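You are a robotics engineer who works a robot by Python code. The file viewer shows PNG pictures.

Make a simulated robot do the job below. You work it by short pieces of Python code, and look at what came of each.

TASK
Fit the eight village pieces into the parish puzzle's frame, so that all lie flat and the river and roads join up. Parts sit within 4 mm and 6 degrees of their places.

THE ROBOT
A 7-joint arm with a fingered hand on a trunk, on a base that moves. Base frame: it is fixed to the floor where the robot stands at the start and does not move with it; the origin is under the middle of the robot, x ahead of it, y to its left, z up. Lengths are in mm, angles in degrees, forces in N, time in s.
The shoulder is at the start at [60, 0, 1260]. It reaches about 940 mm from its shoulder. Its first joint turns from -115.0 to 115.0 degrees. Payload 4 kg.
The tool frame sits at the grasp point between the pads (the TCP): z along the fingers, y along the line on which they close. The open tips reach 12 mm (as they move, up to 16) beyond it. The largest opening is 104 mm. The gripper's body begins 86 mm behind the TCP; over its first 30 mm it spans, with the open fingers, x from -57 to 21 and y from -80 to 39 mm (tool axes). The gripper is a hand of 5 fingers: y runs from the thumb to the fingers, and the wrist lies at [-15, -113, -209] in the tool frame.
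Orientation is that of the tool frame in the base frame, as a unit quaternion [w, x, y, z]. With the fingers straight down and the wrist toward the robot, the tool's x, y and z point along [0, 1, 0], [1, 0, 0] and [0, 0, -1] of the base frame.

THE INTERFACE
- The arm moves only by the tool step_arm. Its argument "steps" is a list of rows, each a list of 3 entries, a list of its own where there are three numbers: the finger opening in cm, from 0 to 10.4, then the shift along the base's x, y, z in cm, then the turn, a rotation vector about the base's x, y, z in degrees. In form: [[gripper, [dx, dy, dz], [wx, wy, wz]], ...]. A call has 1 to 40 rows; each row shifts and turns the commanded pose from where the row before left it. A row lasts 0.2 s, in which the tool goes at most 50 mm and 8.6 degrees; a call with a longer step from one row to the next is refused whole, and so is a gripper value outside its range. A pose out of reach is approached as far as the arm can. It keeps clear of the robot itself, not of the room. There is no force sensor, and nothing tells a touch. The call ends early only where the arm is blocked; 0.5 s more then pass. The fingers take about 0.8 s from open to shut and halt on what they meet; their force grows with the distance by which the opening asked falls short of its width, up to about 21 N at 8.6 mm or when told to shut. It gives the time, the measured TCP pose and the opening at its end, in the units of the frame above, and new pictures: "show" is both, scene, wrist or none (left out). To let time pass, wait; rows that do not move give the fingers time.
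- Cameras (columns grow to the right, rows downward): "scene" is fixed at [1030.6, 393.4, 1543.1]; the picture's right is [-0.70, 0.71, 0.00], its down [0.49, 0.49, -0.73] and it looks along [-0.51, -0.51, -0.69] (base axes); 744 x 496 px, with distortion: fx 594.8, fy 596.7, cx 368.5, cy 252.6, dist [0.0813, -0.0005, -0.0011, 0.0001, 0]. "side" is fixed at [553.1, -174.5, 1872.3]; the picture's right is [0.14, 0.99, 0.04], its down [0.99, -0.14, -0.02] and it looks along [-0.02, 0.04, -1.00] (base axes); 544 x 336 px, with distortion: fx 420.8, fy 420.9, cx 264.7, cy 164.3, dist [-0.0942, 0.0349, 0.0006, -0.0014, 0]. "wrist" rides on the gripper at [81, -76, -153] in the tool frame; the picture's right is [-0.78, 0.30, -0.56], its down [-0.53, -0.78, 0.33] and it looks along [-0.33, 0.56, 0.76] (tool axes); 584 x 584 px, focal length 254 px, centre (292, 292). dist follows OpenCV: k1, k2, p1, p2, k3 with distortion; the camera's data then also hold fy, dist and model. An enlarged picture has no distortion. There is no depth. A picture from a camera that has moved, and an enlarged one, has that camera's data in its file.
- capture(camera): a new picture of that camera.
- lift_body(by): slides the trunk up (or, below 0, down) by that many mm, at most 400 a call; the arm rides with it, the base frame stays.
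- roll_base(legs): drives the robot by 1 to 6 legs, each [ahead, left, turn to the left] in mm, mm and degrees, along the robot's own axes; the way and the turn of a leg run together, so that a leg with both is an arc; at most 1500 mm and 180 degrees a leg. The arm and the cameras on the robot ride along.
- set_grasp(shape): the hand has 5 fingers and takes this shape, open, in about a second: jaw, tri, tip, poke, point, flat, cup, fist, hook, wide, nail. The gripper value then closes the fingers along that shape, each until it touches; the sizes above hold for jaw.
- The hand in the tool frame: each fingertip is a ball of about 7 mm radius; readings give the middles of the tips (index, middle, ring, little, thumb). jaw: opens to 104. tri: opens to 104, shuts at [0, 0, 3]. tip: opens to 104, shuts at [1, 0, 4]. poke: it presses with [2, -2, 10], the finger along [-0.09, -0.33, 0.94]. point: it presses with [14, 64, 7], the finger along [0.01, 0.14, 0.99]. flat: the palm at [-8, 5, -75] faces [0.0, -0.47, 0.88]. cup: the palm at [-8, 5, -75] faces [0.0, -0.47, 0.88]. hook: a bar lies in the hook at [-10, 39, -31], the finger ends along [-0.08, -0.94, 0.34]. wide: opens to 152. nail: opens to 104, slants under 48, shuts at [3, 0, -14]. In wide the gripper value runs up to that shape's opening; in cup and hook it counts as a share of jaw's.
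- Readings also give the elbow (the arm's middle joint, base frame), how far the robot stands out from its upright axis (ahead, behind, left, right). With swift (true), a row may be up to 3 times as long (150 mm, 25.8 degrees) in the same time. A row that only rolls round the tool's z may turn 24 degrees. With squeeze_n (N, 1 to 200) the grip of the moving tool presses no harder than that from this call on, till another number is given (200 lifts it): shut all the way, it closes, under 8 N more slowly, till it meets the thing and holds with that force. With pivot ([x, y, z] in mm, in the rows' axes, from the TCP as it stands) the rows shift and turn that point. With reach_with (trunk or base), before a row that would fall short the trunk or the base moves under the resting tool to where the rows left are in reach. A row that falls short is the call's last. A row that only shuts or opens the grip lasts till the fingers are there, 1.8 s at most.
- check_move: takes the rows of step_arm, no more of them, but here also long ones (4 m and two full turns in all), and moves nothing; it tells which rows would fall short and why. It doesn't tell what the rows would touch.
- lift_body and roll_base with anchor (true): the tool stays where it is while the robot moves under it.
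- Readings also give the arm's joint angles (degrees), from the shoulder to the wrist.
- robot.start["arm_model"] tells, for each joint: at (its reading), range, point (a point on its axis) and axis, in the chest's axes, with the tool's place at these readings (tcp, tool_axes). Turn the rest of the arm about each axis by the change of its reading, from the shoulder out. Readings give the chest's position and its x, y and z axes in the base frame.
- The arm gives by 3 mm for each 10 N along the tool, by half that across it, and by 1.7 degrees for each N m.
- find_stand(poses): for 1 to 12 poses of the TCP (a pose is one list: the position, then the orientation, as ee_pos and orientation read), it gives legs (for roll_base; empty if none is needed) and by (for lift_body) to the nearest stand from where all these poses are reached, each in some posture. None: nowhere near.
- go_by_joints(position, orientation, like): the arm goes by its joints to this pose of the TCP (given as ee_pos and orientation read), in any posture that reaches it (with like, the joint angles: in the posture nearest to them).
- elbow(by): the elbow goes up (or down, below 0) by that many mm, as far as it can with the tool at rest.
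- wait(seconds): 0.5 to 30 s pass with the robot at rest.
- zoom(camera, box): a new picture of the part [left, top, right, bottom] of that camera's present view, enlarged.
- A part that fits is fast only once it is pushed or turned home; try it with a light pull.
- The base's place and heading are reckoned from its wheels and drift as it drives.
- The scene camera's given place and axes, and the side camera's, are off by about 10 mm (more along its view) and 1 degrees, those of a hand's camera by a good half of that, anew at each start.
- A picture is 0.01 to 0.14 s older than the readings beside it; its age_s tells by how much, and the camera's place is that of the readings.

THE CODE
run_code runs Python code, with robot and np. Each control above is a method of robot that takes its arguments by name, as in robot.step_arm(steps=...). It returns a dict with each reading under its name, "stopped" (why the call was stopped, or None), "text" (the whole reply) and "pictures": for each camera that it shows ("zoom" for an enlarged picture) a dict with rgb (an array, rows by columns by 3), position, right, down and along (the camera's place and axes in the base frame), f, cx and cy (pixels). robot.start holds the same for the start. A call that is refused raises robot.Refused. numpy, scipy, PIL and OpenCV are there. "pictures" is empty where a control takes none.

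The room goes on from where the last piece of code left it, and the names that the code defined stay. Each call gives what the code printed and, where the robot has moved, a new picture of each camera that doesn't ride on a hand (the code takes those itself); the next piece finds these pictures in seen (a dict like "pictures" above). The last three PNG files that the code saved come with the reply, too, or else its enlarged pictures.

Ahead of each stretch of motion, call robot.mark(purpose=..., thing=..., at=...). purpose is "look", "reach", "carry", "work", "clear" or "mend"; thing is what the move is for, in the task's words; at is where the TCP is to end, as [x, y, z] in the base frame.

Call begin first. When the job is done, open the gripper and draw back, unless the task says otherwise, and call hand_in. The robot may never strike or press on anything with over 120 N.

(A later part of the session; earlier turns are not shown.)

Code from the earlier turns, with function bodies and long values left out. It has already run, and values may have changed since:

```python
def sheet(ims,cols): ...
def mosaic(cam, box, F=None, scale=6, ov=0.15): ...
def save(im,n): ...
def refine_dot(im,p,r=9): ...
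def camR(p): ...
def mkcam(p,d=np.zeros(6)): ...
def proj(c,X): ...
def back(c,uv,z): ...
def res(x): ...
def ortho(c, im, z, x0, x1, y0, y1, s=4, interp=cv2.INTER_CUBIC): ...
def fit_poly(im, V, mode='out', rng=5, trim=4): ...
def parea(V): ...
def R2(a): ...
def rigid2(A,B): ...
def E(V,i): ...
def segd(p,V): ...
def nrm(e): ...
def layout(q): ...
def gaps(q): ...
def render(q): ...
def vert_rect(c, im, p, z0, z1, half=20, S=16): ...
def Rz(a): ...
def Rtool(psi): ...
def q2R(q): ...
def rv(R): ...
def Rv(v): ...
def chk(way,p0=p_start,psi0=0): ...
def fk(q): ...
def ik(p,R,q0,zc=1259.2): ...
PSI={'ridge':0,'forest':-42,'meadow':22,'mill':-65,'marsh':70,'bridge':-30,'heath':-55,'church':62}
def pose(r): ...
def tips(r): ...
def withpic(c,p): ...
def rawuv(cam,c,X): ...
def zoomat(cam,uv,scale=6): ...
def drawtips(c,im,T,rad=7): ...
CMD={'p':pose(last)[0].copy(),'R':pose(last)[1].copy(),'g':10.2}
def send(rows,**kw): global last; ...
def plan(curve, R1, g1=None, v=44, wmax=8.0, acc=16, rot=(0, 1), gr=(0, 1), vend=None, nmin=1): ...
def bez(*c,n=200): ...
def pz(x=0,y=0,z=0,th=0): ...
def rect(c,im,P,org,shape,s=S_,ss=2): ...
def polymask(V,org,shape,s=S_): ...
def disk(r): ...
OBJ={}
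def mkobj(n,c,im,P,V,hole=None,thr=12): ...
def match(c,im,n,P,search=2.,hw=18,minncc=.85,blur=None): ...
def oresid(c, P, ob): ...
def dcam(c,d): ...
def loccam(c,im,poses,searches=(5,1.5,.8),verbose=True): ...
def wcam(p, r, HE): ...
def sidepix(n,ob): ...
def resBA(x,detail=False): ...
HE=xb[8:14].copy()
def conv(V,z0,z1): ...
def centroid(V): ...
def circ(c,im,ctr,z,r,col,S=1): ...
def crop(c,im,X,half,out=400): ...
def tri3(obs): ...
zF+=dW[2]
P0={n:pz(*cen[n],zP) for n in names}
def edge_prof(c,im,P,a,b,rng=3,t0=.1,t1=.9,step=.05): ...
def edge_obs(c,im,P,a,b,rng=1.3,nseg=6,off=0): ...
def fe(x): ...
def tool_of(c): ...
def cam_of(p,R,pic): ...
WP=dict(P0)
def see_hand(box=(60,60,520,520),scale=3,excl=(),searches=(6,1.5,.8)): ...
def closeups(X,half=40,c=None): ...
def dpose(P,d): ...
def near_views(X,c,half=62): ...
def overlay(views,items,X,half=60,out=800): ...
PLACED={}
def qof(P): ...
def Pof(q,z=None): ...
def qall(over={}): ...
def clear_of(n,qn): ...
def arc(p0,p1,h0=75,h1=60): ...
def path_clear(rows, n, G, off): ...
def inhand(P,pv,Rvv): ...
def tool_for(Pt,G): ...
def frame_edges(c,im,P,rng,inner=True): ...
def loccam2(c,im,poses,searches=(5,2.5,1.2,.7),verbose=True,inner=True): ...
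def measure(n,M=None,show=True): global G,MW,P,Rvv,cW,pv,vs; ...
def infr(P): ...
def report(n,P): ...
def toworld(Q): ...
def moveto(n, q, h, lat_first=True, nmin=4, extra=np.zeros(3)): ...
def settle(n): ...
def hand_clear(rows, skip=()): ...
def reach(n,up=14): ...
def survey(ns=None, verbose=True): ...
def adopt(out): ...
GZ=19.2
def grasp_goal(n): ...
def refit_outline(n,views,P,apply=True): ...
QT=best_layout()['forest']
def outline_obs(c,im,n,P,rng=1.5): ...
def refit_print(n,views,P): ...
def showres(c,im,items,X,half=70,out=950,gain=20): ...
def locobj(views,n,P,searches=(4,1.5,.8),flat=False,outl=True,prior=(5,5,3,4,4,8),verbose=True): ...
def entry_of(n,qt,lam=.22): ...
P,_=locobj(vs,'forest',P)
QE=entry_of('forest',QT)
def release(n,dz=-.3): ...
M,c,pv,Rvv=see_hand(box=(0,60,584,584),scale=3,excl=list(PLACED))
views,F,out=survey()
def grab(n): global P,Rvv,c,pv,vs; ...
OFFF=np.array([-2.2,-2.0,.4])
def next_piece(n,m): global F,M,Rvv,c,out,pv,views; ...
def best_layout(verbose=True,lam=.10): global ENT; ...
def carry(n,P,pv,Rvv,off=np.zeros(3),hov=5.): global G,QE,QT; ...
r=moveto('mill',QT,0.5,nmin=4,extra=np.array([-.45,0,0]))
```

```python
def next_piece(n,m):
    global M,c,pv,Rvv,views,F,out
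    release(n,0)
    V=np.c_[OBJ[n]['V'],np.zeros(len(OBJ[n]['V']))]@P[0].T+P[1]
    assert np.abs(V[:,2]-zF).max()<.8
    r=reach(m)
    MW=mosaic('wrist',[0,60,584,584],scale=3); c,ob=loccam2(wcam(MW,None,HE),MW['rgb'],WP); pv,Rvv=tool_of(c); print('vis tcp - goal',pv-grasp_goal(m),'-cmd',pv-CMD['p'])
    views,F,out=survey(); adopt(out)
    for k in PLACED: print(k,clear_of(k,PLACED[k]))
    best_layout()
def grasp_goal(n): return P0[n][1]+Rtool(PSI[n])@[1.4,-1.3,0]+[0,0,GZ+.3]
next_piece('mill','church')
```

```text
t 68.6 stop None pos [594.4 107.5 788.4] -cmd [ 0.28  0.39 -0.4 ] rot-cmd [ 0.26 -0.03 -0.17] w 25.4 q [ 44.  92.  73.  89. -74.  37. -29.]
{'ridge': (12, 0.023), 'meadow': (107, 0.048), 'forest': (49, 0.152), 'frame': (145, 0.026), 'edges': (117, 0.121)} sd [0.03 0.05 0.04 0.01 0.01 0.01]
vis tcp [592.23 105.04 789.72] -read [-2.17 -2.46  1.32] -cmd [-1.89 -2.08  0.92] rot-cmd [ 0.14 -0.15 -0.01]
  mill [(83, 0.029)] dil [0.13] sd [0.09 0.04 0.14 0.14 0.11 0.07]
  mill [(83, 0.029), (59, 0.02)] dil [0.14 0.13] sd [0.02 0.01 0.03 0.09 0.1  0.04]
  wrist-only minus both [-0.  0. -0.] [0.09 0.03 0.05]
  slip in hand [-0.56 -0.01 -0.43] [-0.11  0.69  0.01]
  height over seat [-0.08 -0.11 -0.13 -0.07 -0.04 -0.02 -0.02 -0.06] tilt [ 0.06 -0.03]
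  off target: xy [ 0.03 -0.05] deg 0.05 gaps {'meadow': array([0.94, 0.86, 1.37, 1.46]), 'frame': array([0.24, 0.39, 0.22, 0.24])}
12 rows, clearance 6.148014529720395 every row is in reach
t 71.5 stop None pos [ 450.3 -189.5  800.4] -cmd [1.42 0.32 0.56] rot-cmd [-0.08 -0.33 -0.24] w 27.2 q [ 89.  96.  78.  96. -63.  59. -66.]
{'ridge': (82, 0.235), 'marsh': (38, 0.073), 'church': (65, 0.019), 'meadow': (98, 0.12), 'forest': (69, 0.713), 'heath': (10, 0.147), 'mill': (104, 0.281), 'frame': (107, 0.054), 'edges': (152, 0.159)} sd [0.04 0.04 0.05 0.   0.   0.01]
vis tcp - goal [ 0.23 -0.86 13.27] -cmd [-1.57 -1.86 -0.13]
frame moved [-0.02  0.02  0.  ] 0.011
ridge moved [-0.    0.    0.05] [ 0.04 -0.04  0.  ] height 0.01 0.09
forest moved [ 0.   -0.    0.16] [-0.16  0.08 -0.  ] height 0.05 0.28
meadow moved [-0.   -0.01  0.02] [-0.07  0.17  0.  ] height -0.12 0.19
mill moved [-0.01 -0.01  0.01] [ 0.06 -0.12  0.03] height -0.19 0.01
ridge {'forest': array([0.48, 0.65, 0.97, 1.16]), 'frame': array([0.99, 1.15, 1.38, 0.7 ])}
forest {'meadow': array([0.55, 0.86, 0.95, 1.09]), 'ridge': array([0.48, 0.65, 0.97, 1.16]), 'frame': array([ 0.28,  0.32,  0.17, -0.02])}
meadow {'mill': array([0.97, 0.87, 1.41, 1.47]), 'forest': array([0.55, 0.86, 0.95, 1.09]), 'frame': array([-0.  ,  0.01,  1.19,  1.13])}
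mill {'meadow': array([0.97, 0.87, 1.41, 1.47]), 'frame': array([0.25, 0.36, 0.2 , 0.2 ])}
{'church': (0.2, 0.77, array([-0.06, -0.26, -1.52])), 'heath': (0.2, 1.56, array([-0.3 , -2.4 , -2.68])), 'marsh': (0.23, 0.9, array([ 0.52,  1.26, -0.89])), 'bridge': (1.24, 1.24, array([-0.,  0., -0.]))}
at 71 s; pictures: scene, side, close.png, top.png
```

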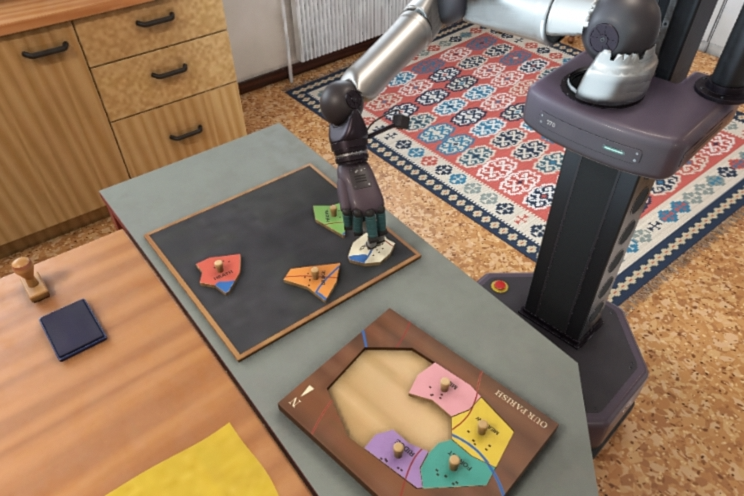

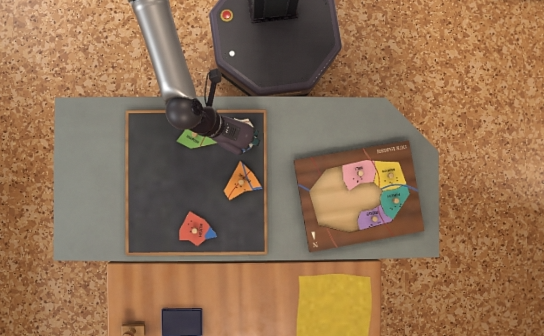

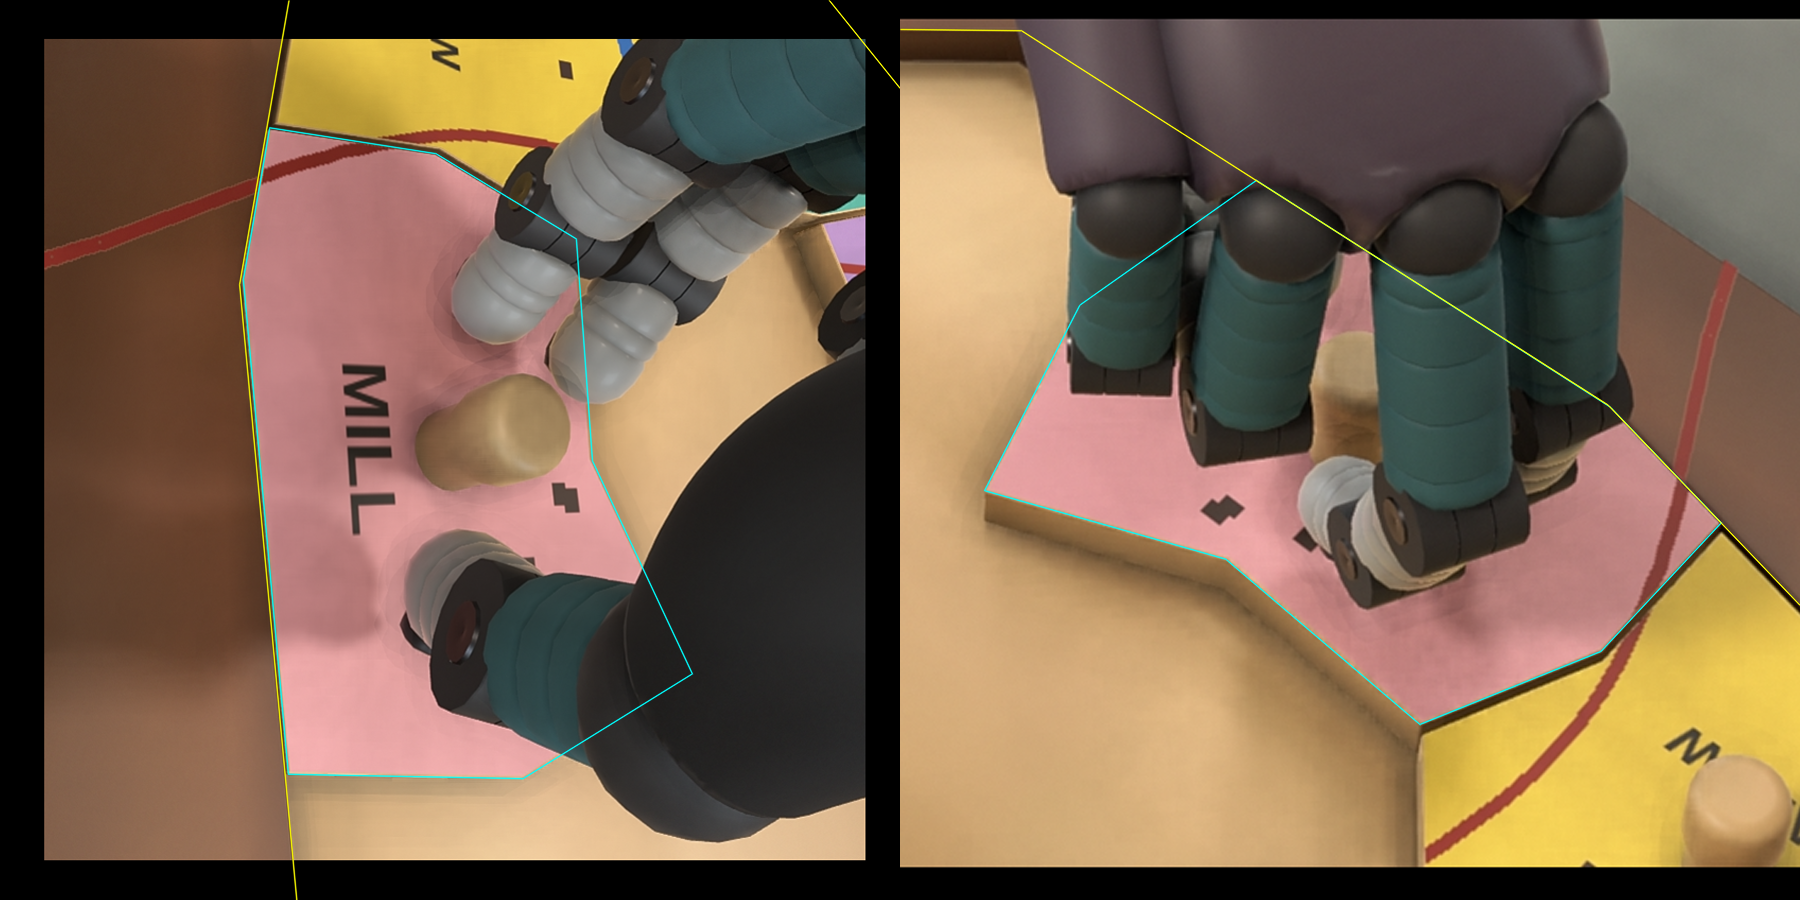

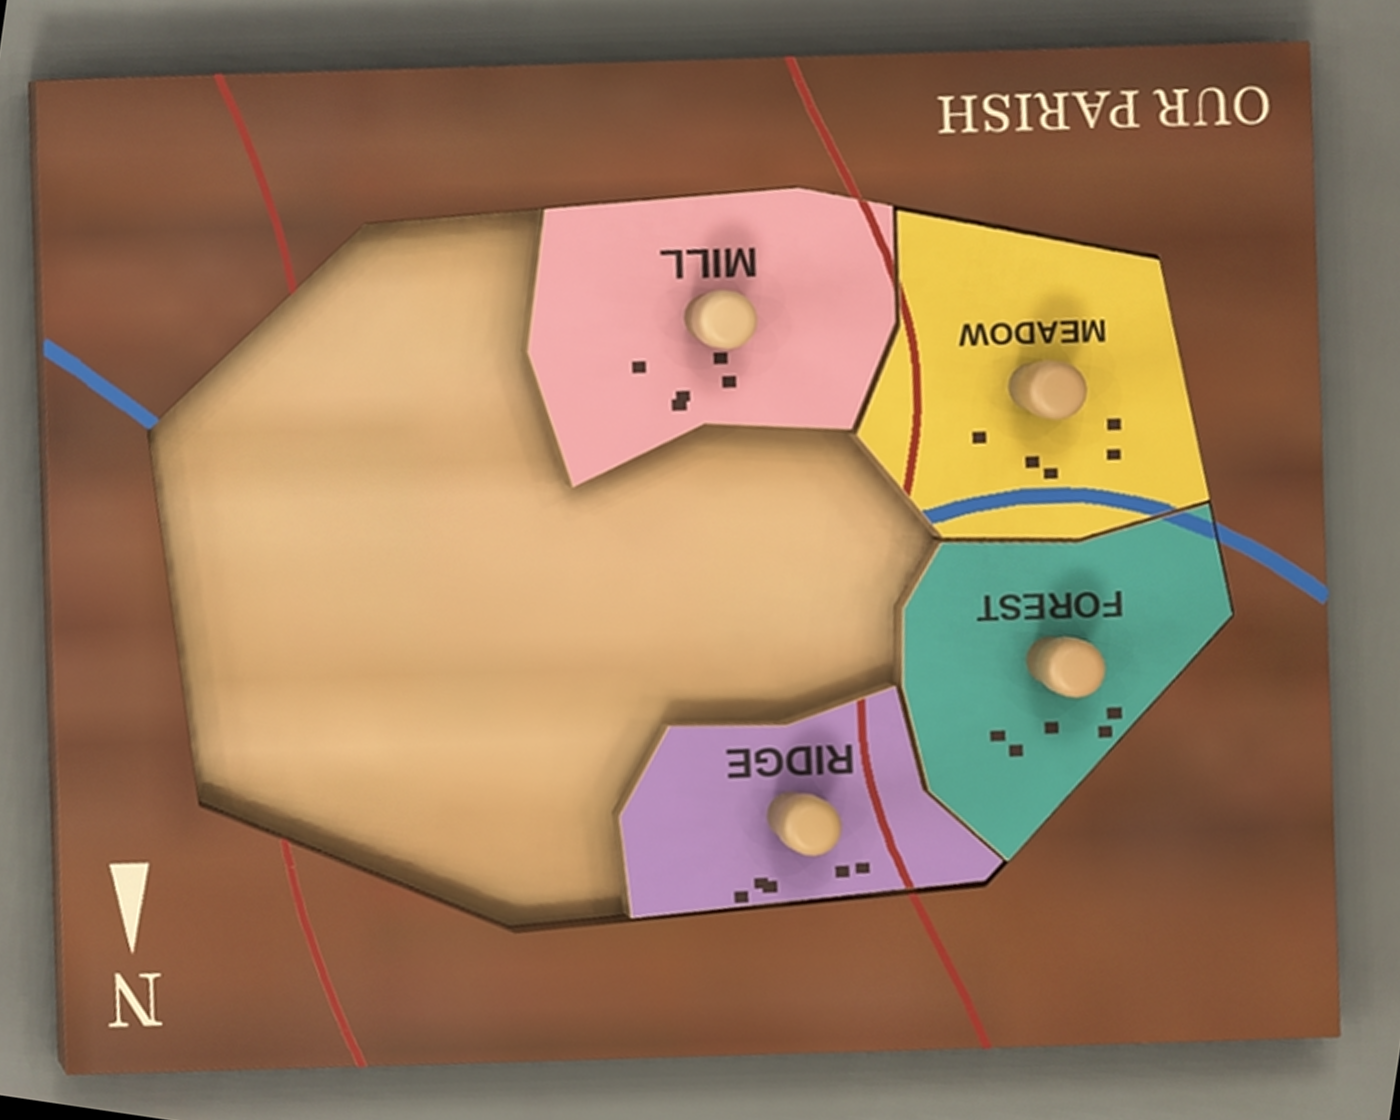

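```python
grab('church')
```

```text
shift [ -0.23   0.86 -13.27]
t 73.8 stop None pos [ 448.3 -188.   786.8] -cmd [-0.35  0.95  0.23] rot-cmd [-0.08 -0.33 -0.24] w 11.9 q [ 88.  97.  77.  96. -64.  58. -67.]
[[8.8, 13.0, 4.3], [-9.4, 10.8, 2.3], [-25.0, -7.3, -57.6], [-36.8, -7.8, -63.8], [0.4, -10.0, 2.3]]
{'ridge': (84, 0.278), 'marsh': (34, 0.092), 'meadow': (97, 0.158), 'forest': (69, 0.727), 'heath': (4, 0.14), 'mill': (103, 0.283), 'frame': (95, 0.064), 'edges': (166, 0.159)} sd [0.05 0.05 0.05 0.01 0.   0.01]
vis tcp - goal [0.02 0.31 0.83] -cmd [-1.55 -1.55  0.7 ]
  church [(94, 0.02), (94, 0.026)] dil [-0.09 -0.05] sd [0.01 0.01 0.02 0.06 0.05 0.03]
piece moved [0.76 2.36 0.  ] [-0.08  0.05 -0.72] in hand [-1.    3.44 20.34]
at 74 s; pictures: scene, side, close.png
```

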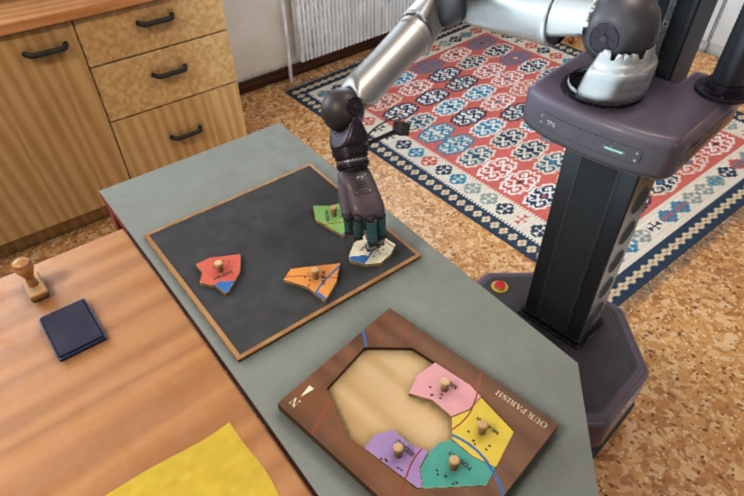

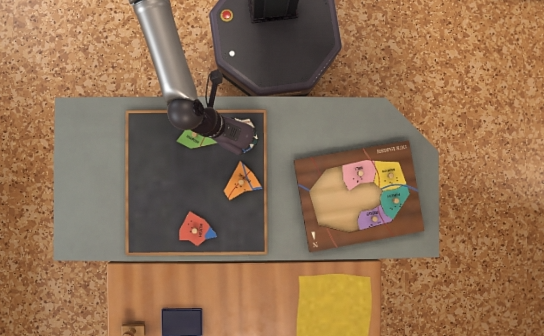

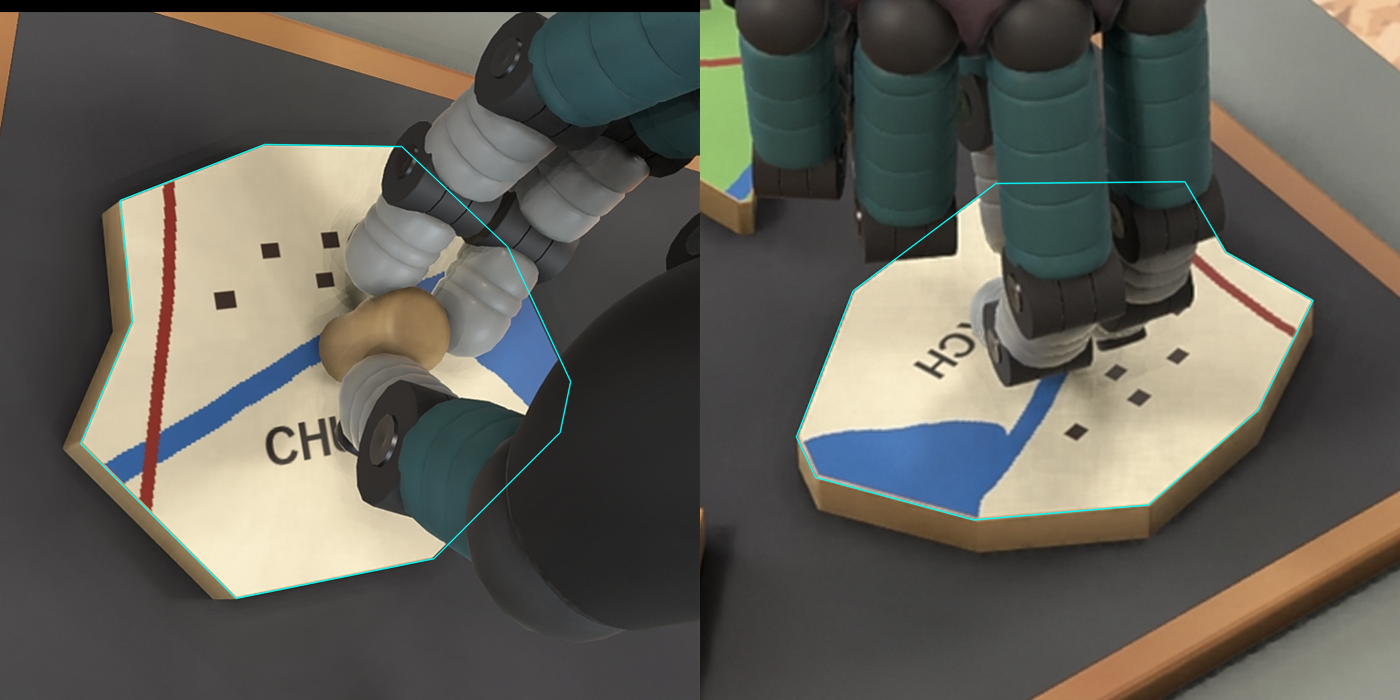

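```python
r=robot.wait(seconds=.5); last=r; print(r['width'],r['fingertips'])
vs=near_views(P[1],c); P2,_=locobj(vs,'church',P); print(P2[1]-P[1],rv(P2[0]@P[0].T)); P=P2
save(overlay(vs,[(OBJ['church']['V'],P,(0,255,255))],P[1]+[0,0,12],30,700),'close.png')
```

```text
9.4 [[9.0, 12.4, 4.2], [-9.4, 9.2, 4.7], [-25.2, -7.5, -59.1], [-34.9, -7.6, -65.3], [0.4, -10.0, 2.3]]
  church [(93, 0.027), (96, 0.032)] dil [-0.08 -0.04] sd [0.01 0.02 0.02 0.06 0.05 0.03]
[-0.44 -0.09 -0.09] [ 0.    0.01 -1.57]
at 74 s; pictures: scene, side, close.png
```

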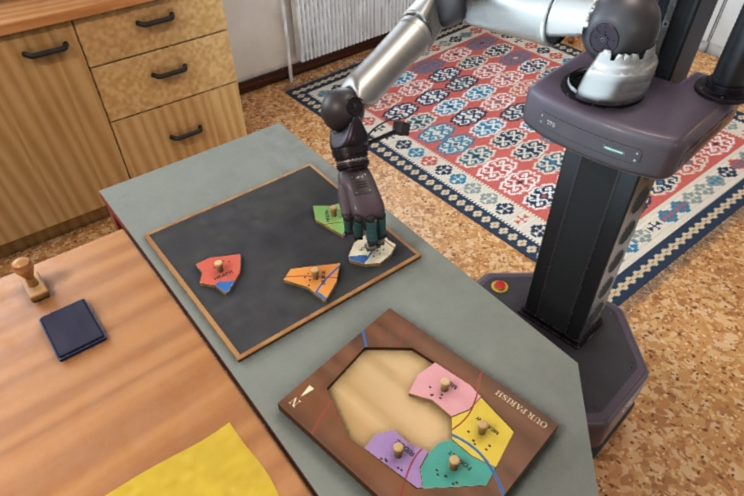

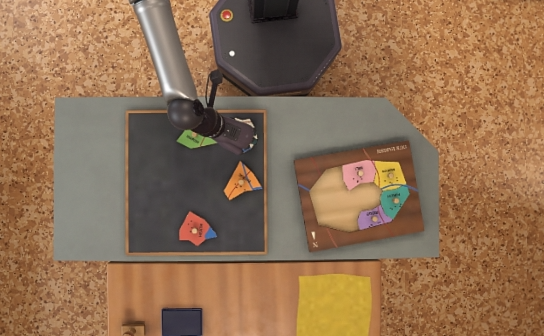

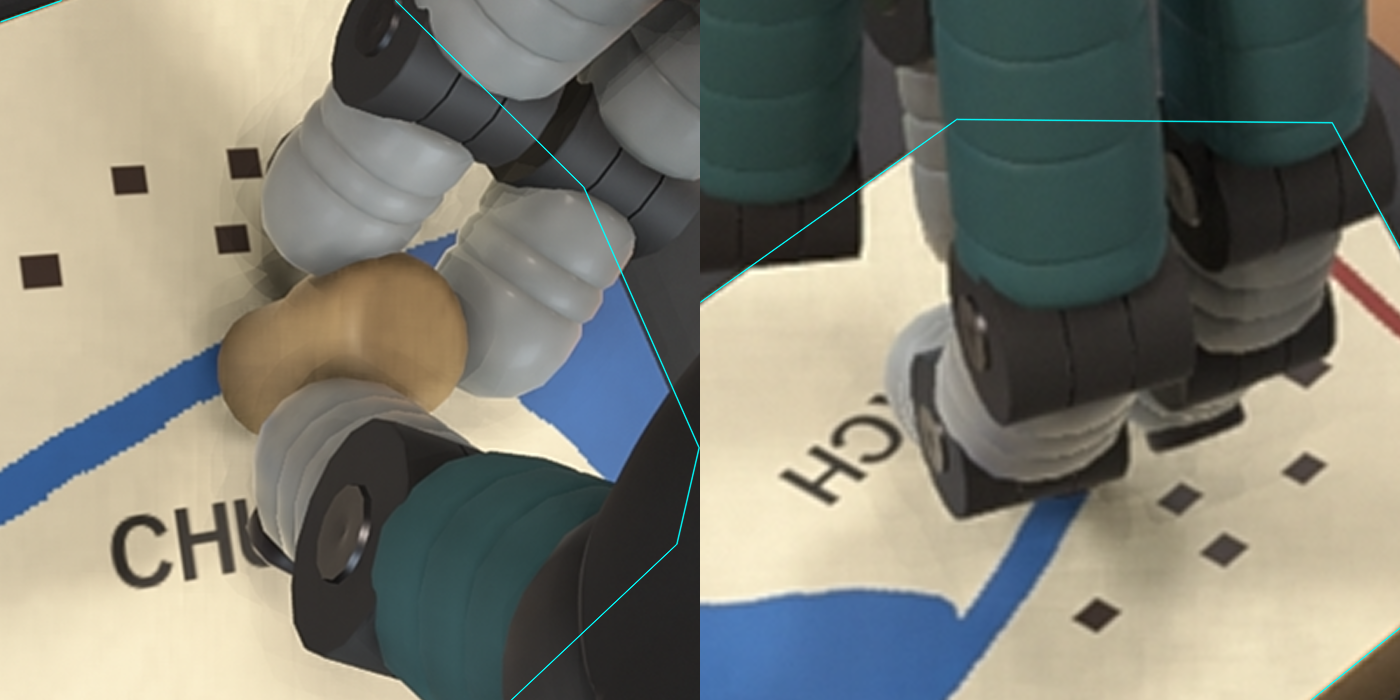

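```python
r=carry('church',P,pv,Rvv,off=np.array([-1.,-2.5,.9]),hov=4.5); print(r['fingertips'])
measure('church')
```

```text
{'church': (0.2, 0.77, array([-0.06, -0.26, -1.52])), 'heath': (0.2, 1.56, array([-0.3 , -2.4 , -2.68])), 'marsh': (0.23, 0.9, array([ 0.52,  1.26, -0.89])), 'bridge': (1.24, 1.24, array([-0.,  0., -0.]))}
target -95.03094712178992 [658.78 116.76] {'mill': array([1.24, 1.68, 1.67, 2.16]), 'meadow': array([0.78, 0.31]), 'forest': array([0.2 , 0.37, 0.52, 1.05]), 'ridge': array([0.82, 0.71, 0.33, 0.22])} 
entry -95.08875179053098 [658.52 115.24] {'mill': array([1.06, 1.46, 0.77, 1.22]), 'meadow': array([1.77, 1.33]), 'forest': array([1.75, 1.9 , 1.96, 2.47]), 'ridge': array([1.11, 0.96, 1.09, 0.95])}
17 rows, clearance 12.750845750605663 every row is in reach
t 79.1 stop None pos [656.7 119.3 802.9] -cmd [-0.45 -0.73 -0.1 ] rot-cmd [-0.01 -0.    0.03] w 9.3 q [  19.   84.   67.   82. -119.   73.  104.]
[[7.5, 12.8, 4.0], [-9.1, 9.2, 3.4], [-24.8, -5.9, -63.4], [-37.1, -7.0, -67.8], [0.4, -10.0, 2.3]]
{'ridge': (104, 0.058), 'meadow': (153, 0.048), 'forest': (119, 0.171), 'mill': (90, 0.086), 'frame': (59, 0.029), 'edges': (128, 0.071)} sd [0.04 0.04 0.04 0.01 0.01 0.01]
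vis tcp [656.96 118.48 802.77] -read [ 0.26 -0.82 -0.13] -cmd [-0.19 -1.55 -0.23] rot-cmd [0.02 0.18 0.01]
  church [(87, 0.018)] dil [-0.1] sd [0.04 0.12 0.21 0.14 0.17 0.07]
  church [(87, 0.019), (95, 0.036)] dil [-0.1  -0.01] sd [0.02 0.02 0.04 0.08 0.12 0.05]
  wrist-only minus both [-0.02 -0.03 -0.  ] [-0.14  0.16 -0.08]
  slip in hand [-0.82 -0.67 -0.76] [-2.    1.14 -1.59]
  height over seat [ 9.22  9.09  8.57  9.23 10.22 11.49 12.53 12.59 11.91 10.64] tilt [-1.9   1.59]
  off target: xy [-0.41 -1.22] deg -1.49 gaps {'mill': array([1.34, 0.81, 0.64, 0.17]), 'meadow': array([1.28, 1.68]), 'forest': array([2.4 , 2.06, 1.79, 1.82]), 'ridge': array([1.94, 1.06, 1.48, 0.61])}
at 79 s; pictures: scene, side, close.png
```

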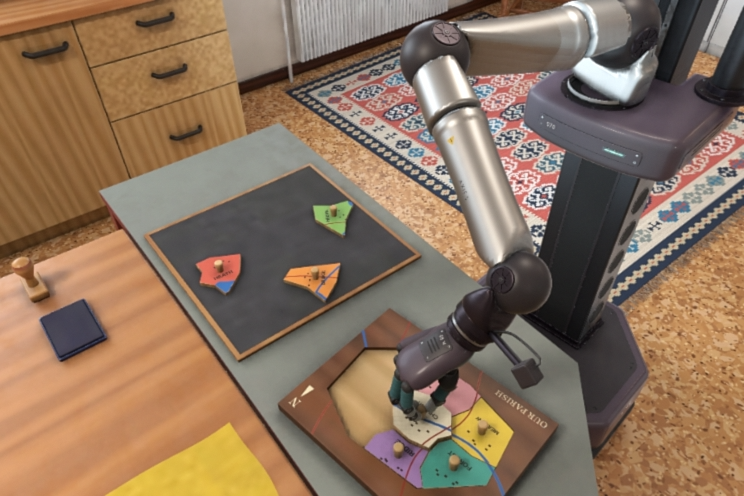

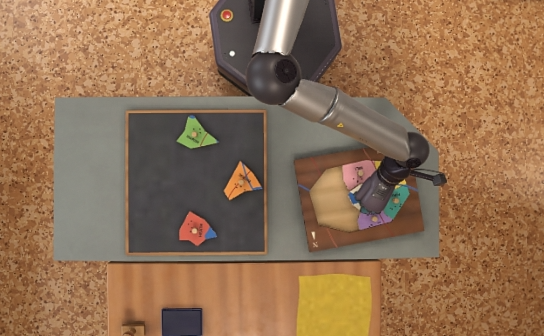

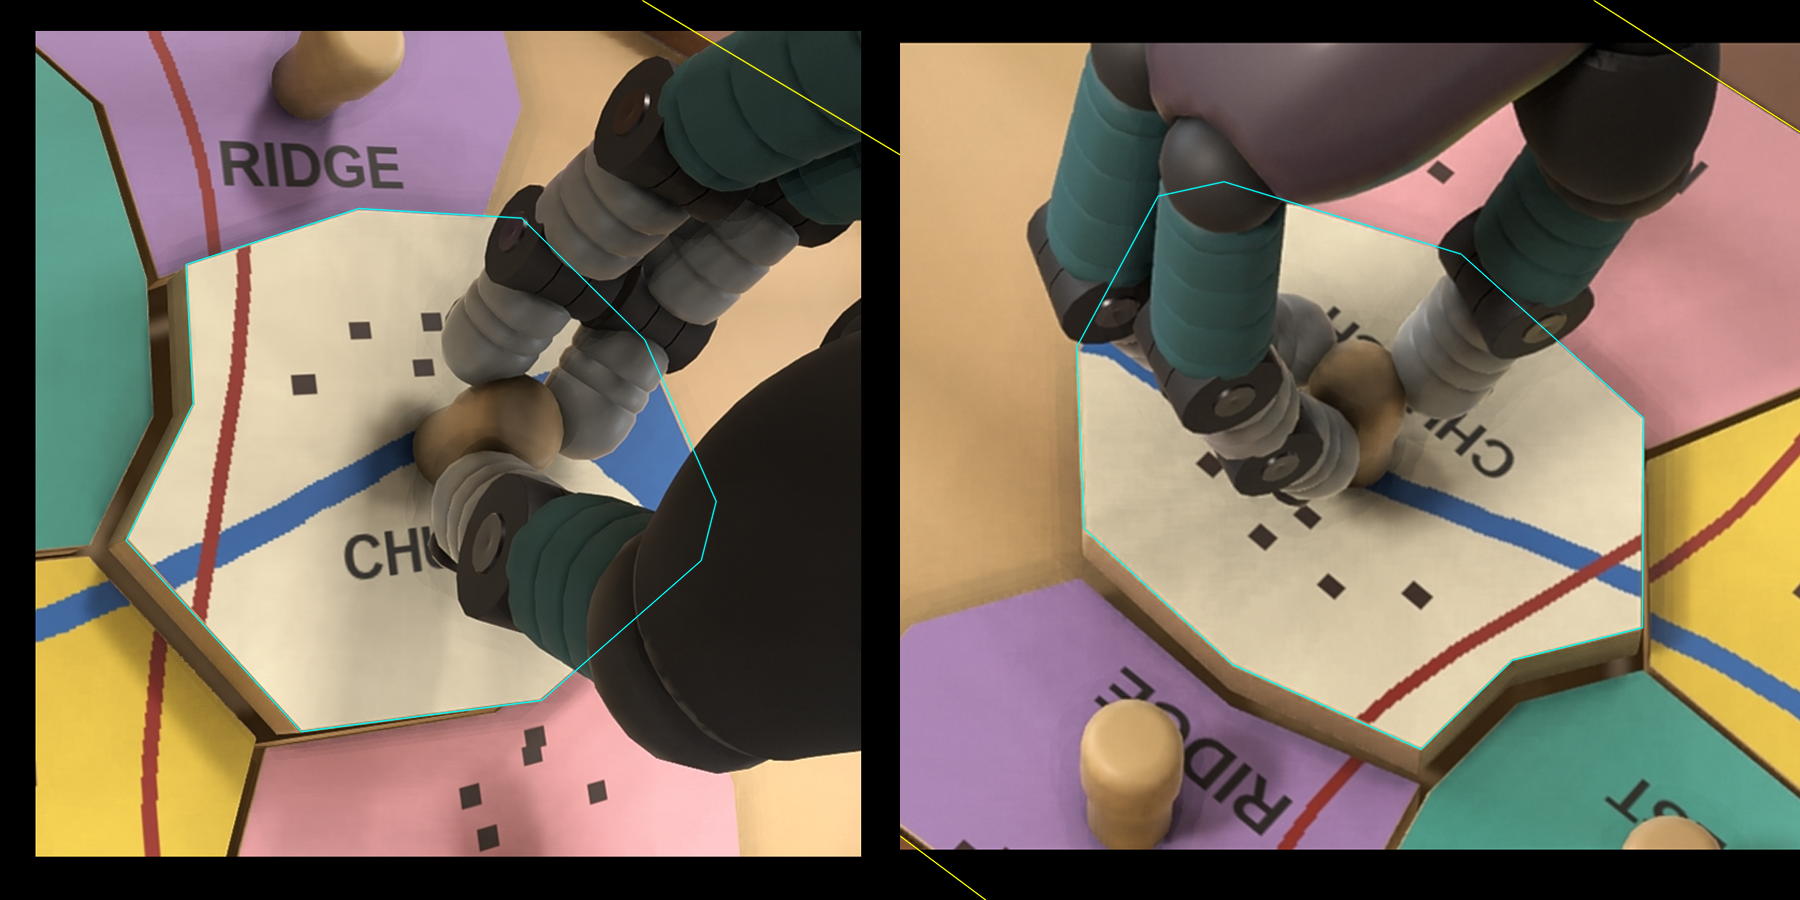

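```python
r=moveto('church',QE,8.8,lat_first=False,nmin=3); print(r['fingertips'])
measure('church')
```

```text
shift [-0.5  -1.06 -1.76] turn [ 1.92 -1.57  1.46]
t 80.2 stop None pos [655.7 118.5 801.7] -cmd [-0.95 -0.47  0.46] rot-cmd [-0.08 -0.28 -0.26] w 9.3 q [  21.   84.   66.   85. -122.   71.  106.]
[[7.5, 12.8, 4.0], [-9.1, 9.2, 3.4], [-24.8, -5.9, -63.4], [-37.1, -7.0, -67.8], [0.4, -10.0, 2.3]]
{'ridge': (100, 0.058), 'meadow': (151, 0.045), 'forest': (119, 0.176), 'mill': (92, 0.089), 'frame': (58, 0.028), 'edges': (123, 0.069)} sd [0.04 0.04 0.04 0.01 0.01 0.01]
vis tcp [656.2  117.19 801.12] -read [ 0.5  -1.31 -0.58] -cmd [-0.46 -1.78 -0.12] rot-cmd [-0.16  0.01 -0.22]
  church [(87, 0.025)] dil [-0.09] sd [0.05 0.11 0.21 0.15 0.18 0.06]
  church [(87, 0.026), (96, 0.035)] dil [-0.09 -0.01] sd [0.02 0.02 0.04 0.07 0.12 0.04]
  wrist-only minus both [-0.04  0.01  0.07] [-0.06  0.16 -0.08]
  slip in hand [-0.04 -0.02 -0.01] [-0.07  0.12 -0.04]
  height over seat [8.71 8.76 8.77 8.89 9.02 9.09 9.11 9.08 8.93 8.78] tilt [-0.24 -0.04]
  off target: xy [-0.51 -1.85] deg -0.34 gaps {'mill': array([0.95, 1.17, 0.43, 0.7 ]), 'meadow': array([1.84, 1.57]), 'forest': array([2.25, 2.3 , 2.33, 2.75]), 'ridge': array([1.45, 1.16, 1.46, 1.18])}
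at 80 s; pictures: scene, side, close.png
```

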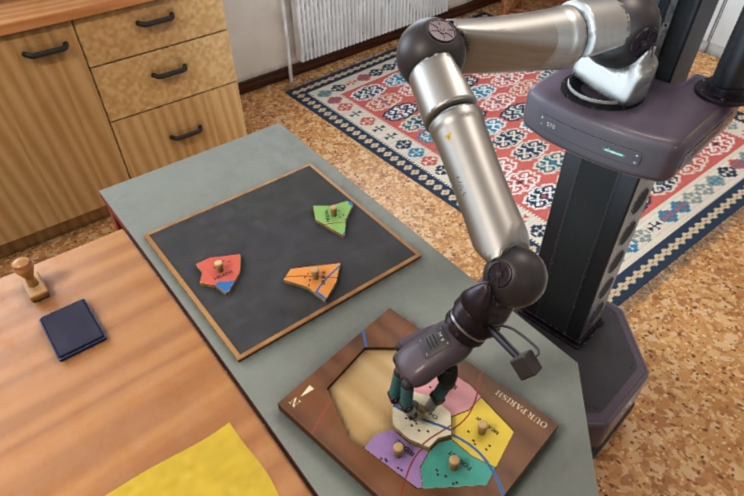

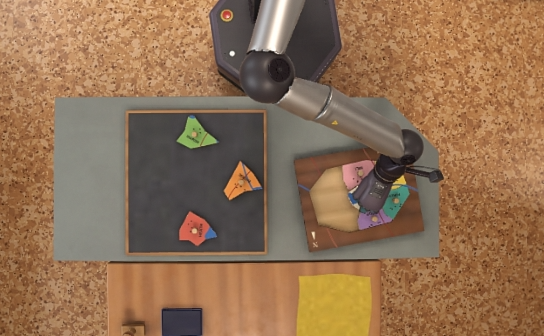

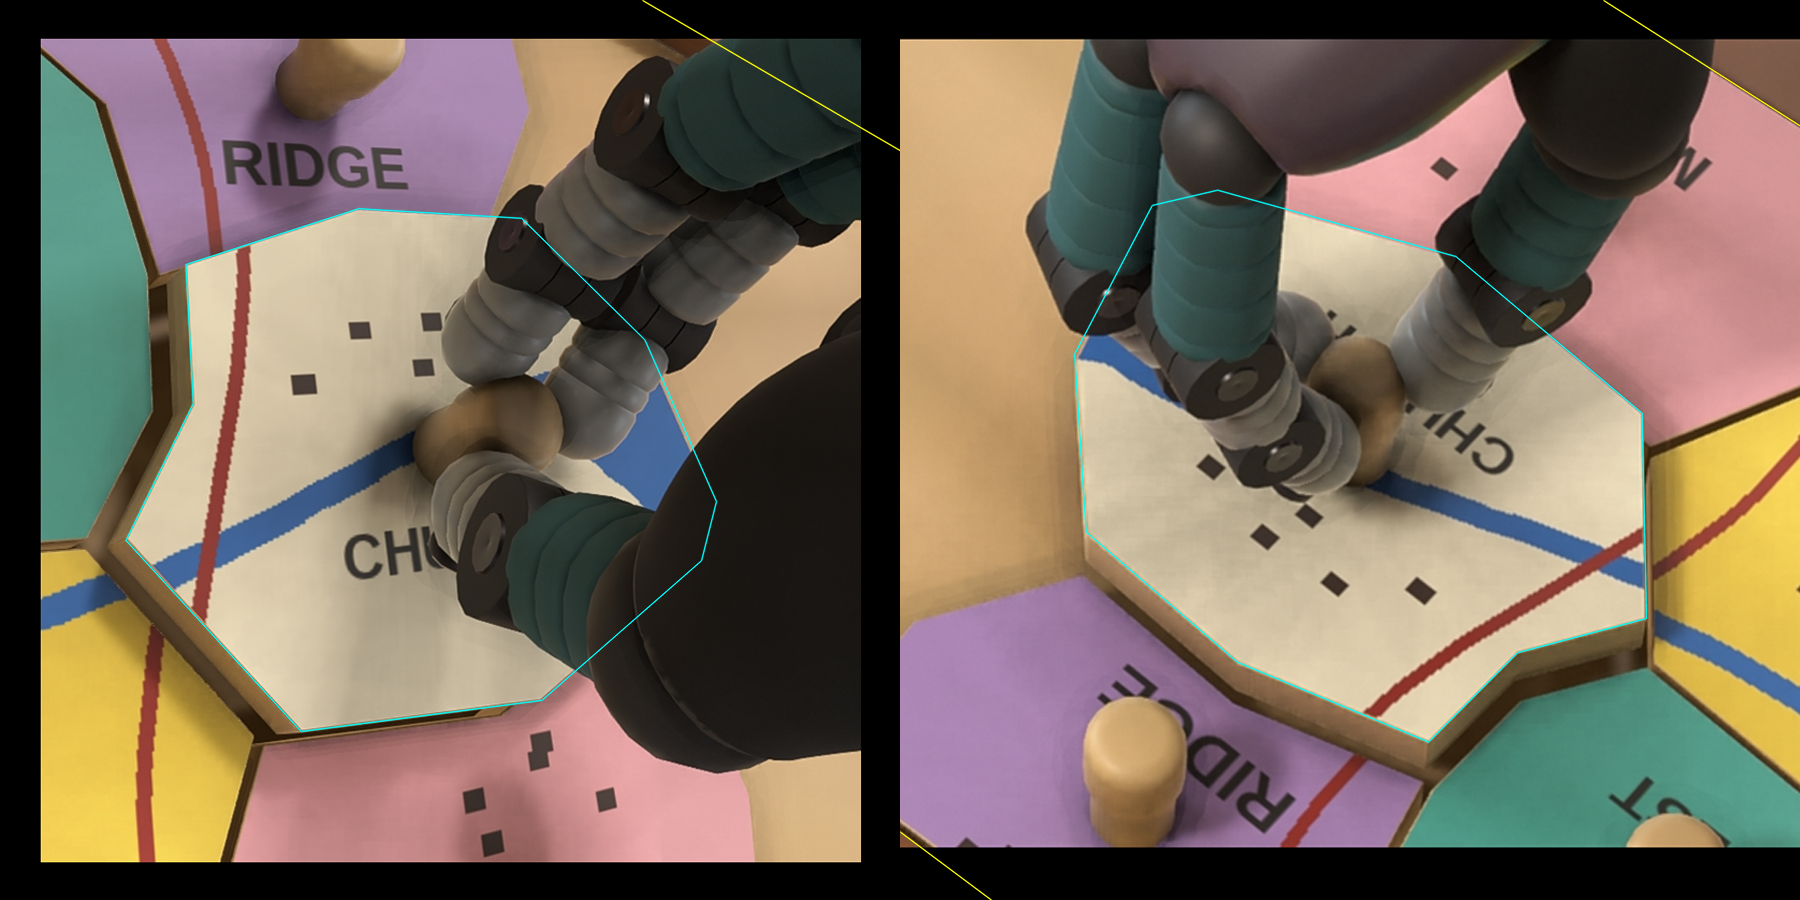

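```python
r=moveto('church',QE*.8+QT*.2,4.,nmin=3)
measure('church')
```

```text
shift [ 0.31  0.53 -4.9 ] turn [0.24 0.04 0.29]
t 81.2 stop None pos [656.4 118.7 796.3] -cmd [-0.56 -0.81 -0.03] rot-cmd [-0.32 -0.32 -0.54] w 9.3 q [  21.   85.   66.   85. -122.   70.  106.]
{'ridge': (109, 0.064), 'meadow': (159, 0.048), 'forest': (119, 0.183), 'mill': (95, 0.092), 'frame': (53, 0.032), 'edges': (121, 0.071)} sd [0.04 0.04 0.04 0.01 0.01 0.01]
vis tcp [655.67 117.44 796.08] -read [-0.73 -1.26 -0.22] -cmd [-1.29 -2.06 -0.26] rot-cmd [-0.28 -0.11 -0.43]
  church [(93, 0.026)] dil [-0.09] sd [0.05 0.11 0.21 0.15 0.16 0.06]
  church [(93, 0.021), (95, 0.022)] dil [-0.09 -0.01] sd [0.02 0.02 0.04 0.07 0.11 0.04]
  wrist-only minus both [-0.02 -0.    0.03] [-0.1   0.15 -0.07]
  slip in hand [-0.02 -0.    0.  ] [-0.    0.08 -0.02]
  height over seat [3.76 3.79 3.81 3.88 3.94 3.98 3.98 3.96 3.87 3.79] tilt [-0.13 -0.04]
  off target: xy [-1.02 -1.55] deg -0.27 gaps {'mill': array([0.4 , 0.66, 0.1 , 0.41]), 'meadow': array([1.28, 0.98]), 'forest': array([1.91, 1.98, 2.33, 2.77]), 'ridge': array([1.93, 1.68, 1.83, 1.58])}
at 81 s; pictures: scene, side, close.png
```

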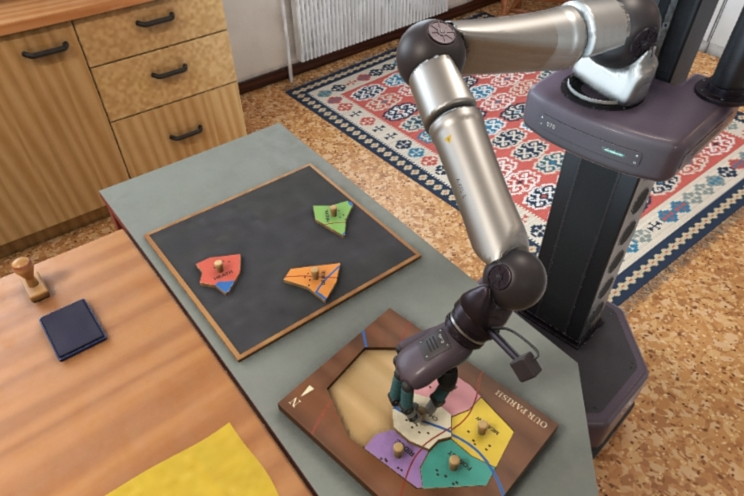

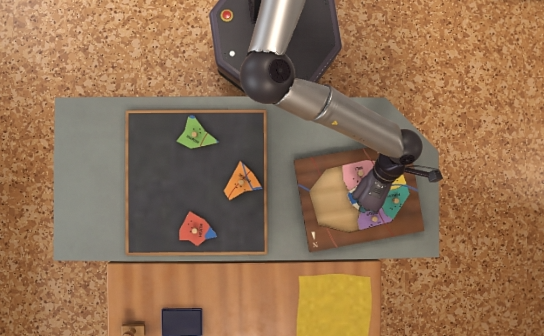

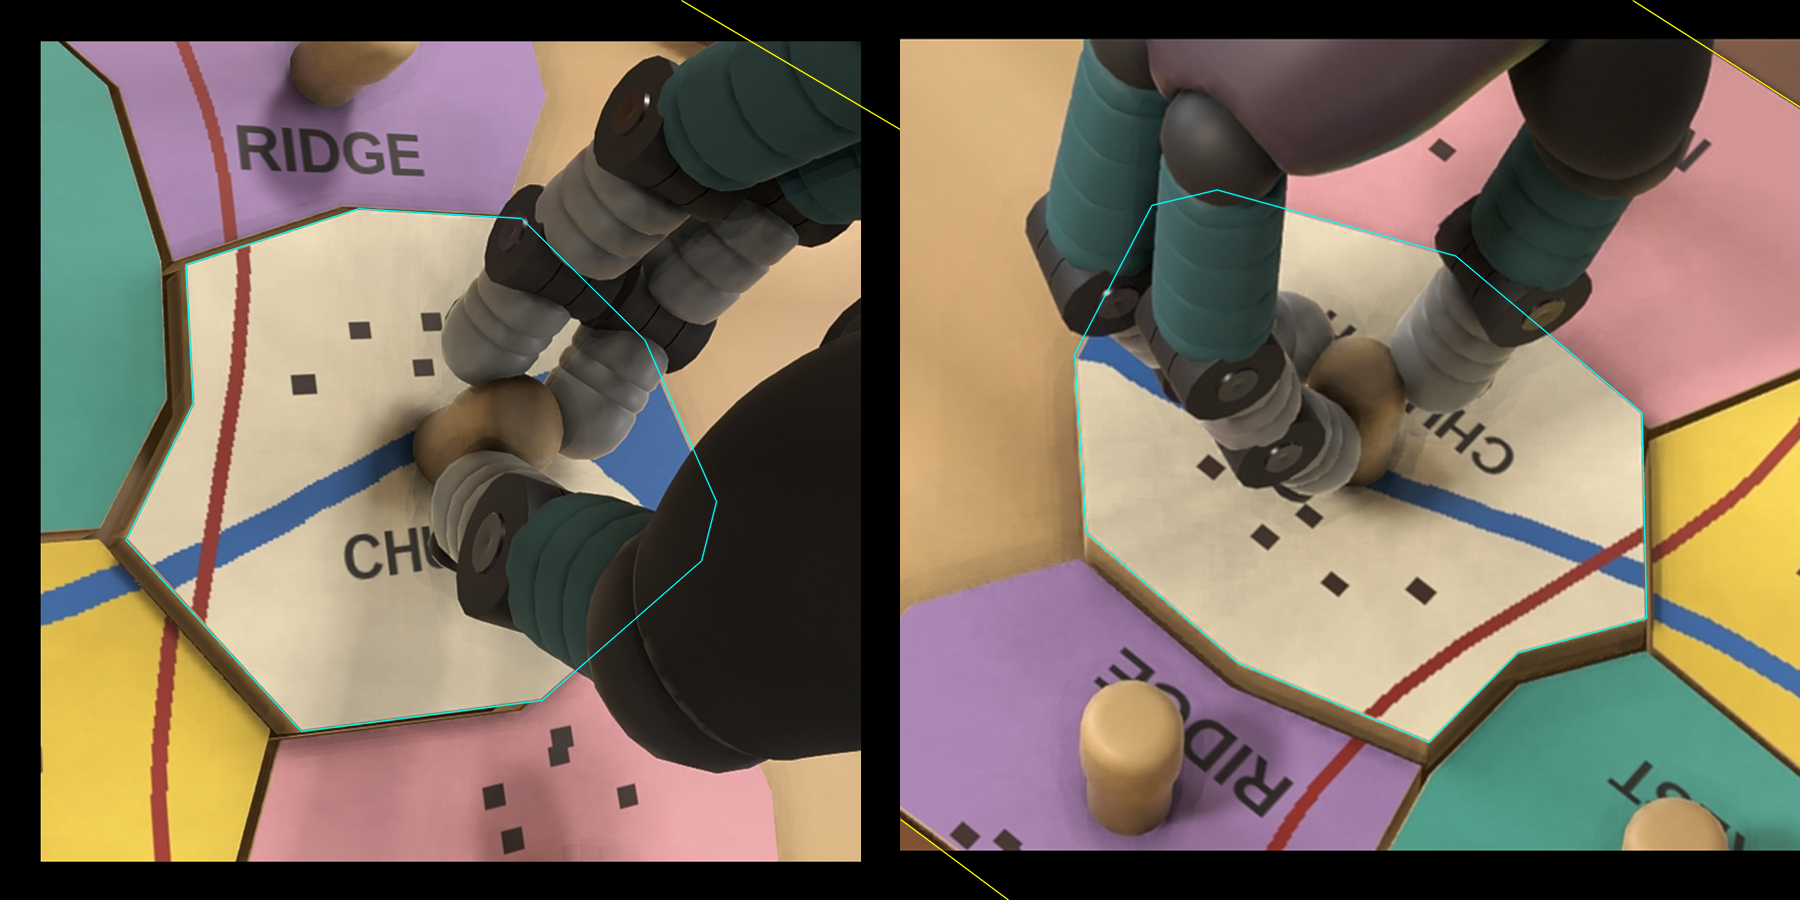

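```python
r=moveto('church',QT,0.4,nmin=4,extra=np.array([.15,0.05,0]))
measure('church')
```

```text
shift [ 1.18  1.54 -3.47] turn [0.13 0.04 0.27]
t 82.1 stop None pos [657.1 120.  792.9] -cmd [-1.04 -1.05  0.03] rot-cmd [-0.08  0.11 -0.3 ] w 9.3 q [  21.   85.   66.   84. -122.   70.  106.]
{'ridge': (106, 0.16), 'meadow': (161, 0.052), 'forest': (118, 0.141), 'mill': (99, 0.097), 'frame': (45, 0.016), 'edges': (123, 0.101)} sd [0.04 0.04 0.04 0.01 0.01 0.01]
vis tcp [656.87 119.46 793.12] -read [-0.23 -0.54  0.22] -cmd [-1.27 -1.59  0.25] rot-cmd [-0.13  0.26 -0.22]
  church [(92, 0.021)] dil [-0.07] sd [0.04 0.11 0.21 0.14 0.16 0.06]
  church [(92, 0.03), (104, 0.033)] dil [-0.09 -0.01] sd [0.02 0.02 0.04 0.08 0.11 0.04]
  wrist-only minus both [-0.01 -0.1  -0.05] [-0.32  0.19 -0.1 ]
  slip in hand [ 0.06 -0.09  0.  ] [-0.24 -0.21 -0.74]
  height over seat [0.85 0.82 0.76 0.78 0.82 0.9  0.99 1.01 1.01 0.95] tilt [-0.08  0.16]
  off target: xy [0.1 0.5] deg -0.53 gaps {'mill': array([1.54, 1.63, 2.01, 2.16]), 'meadow': array([0.37, 0.21]), 'forest': array([-0.03, -0.05, -0.05,  0.3 ]), 'ridge': array([ 0.92,  0.53,  0.12, -0.26])}
at 82 s; pictures: scene, side, close.png
```

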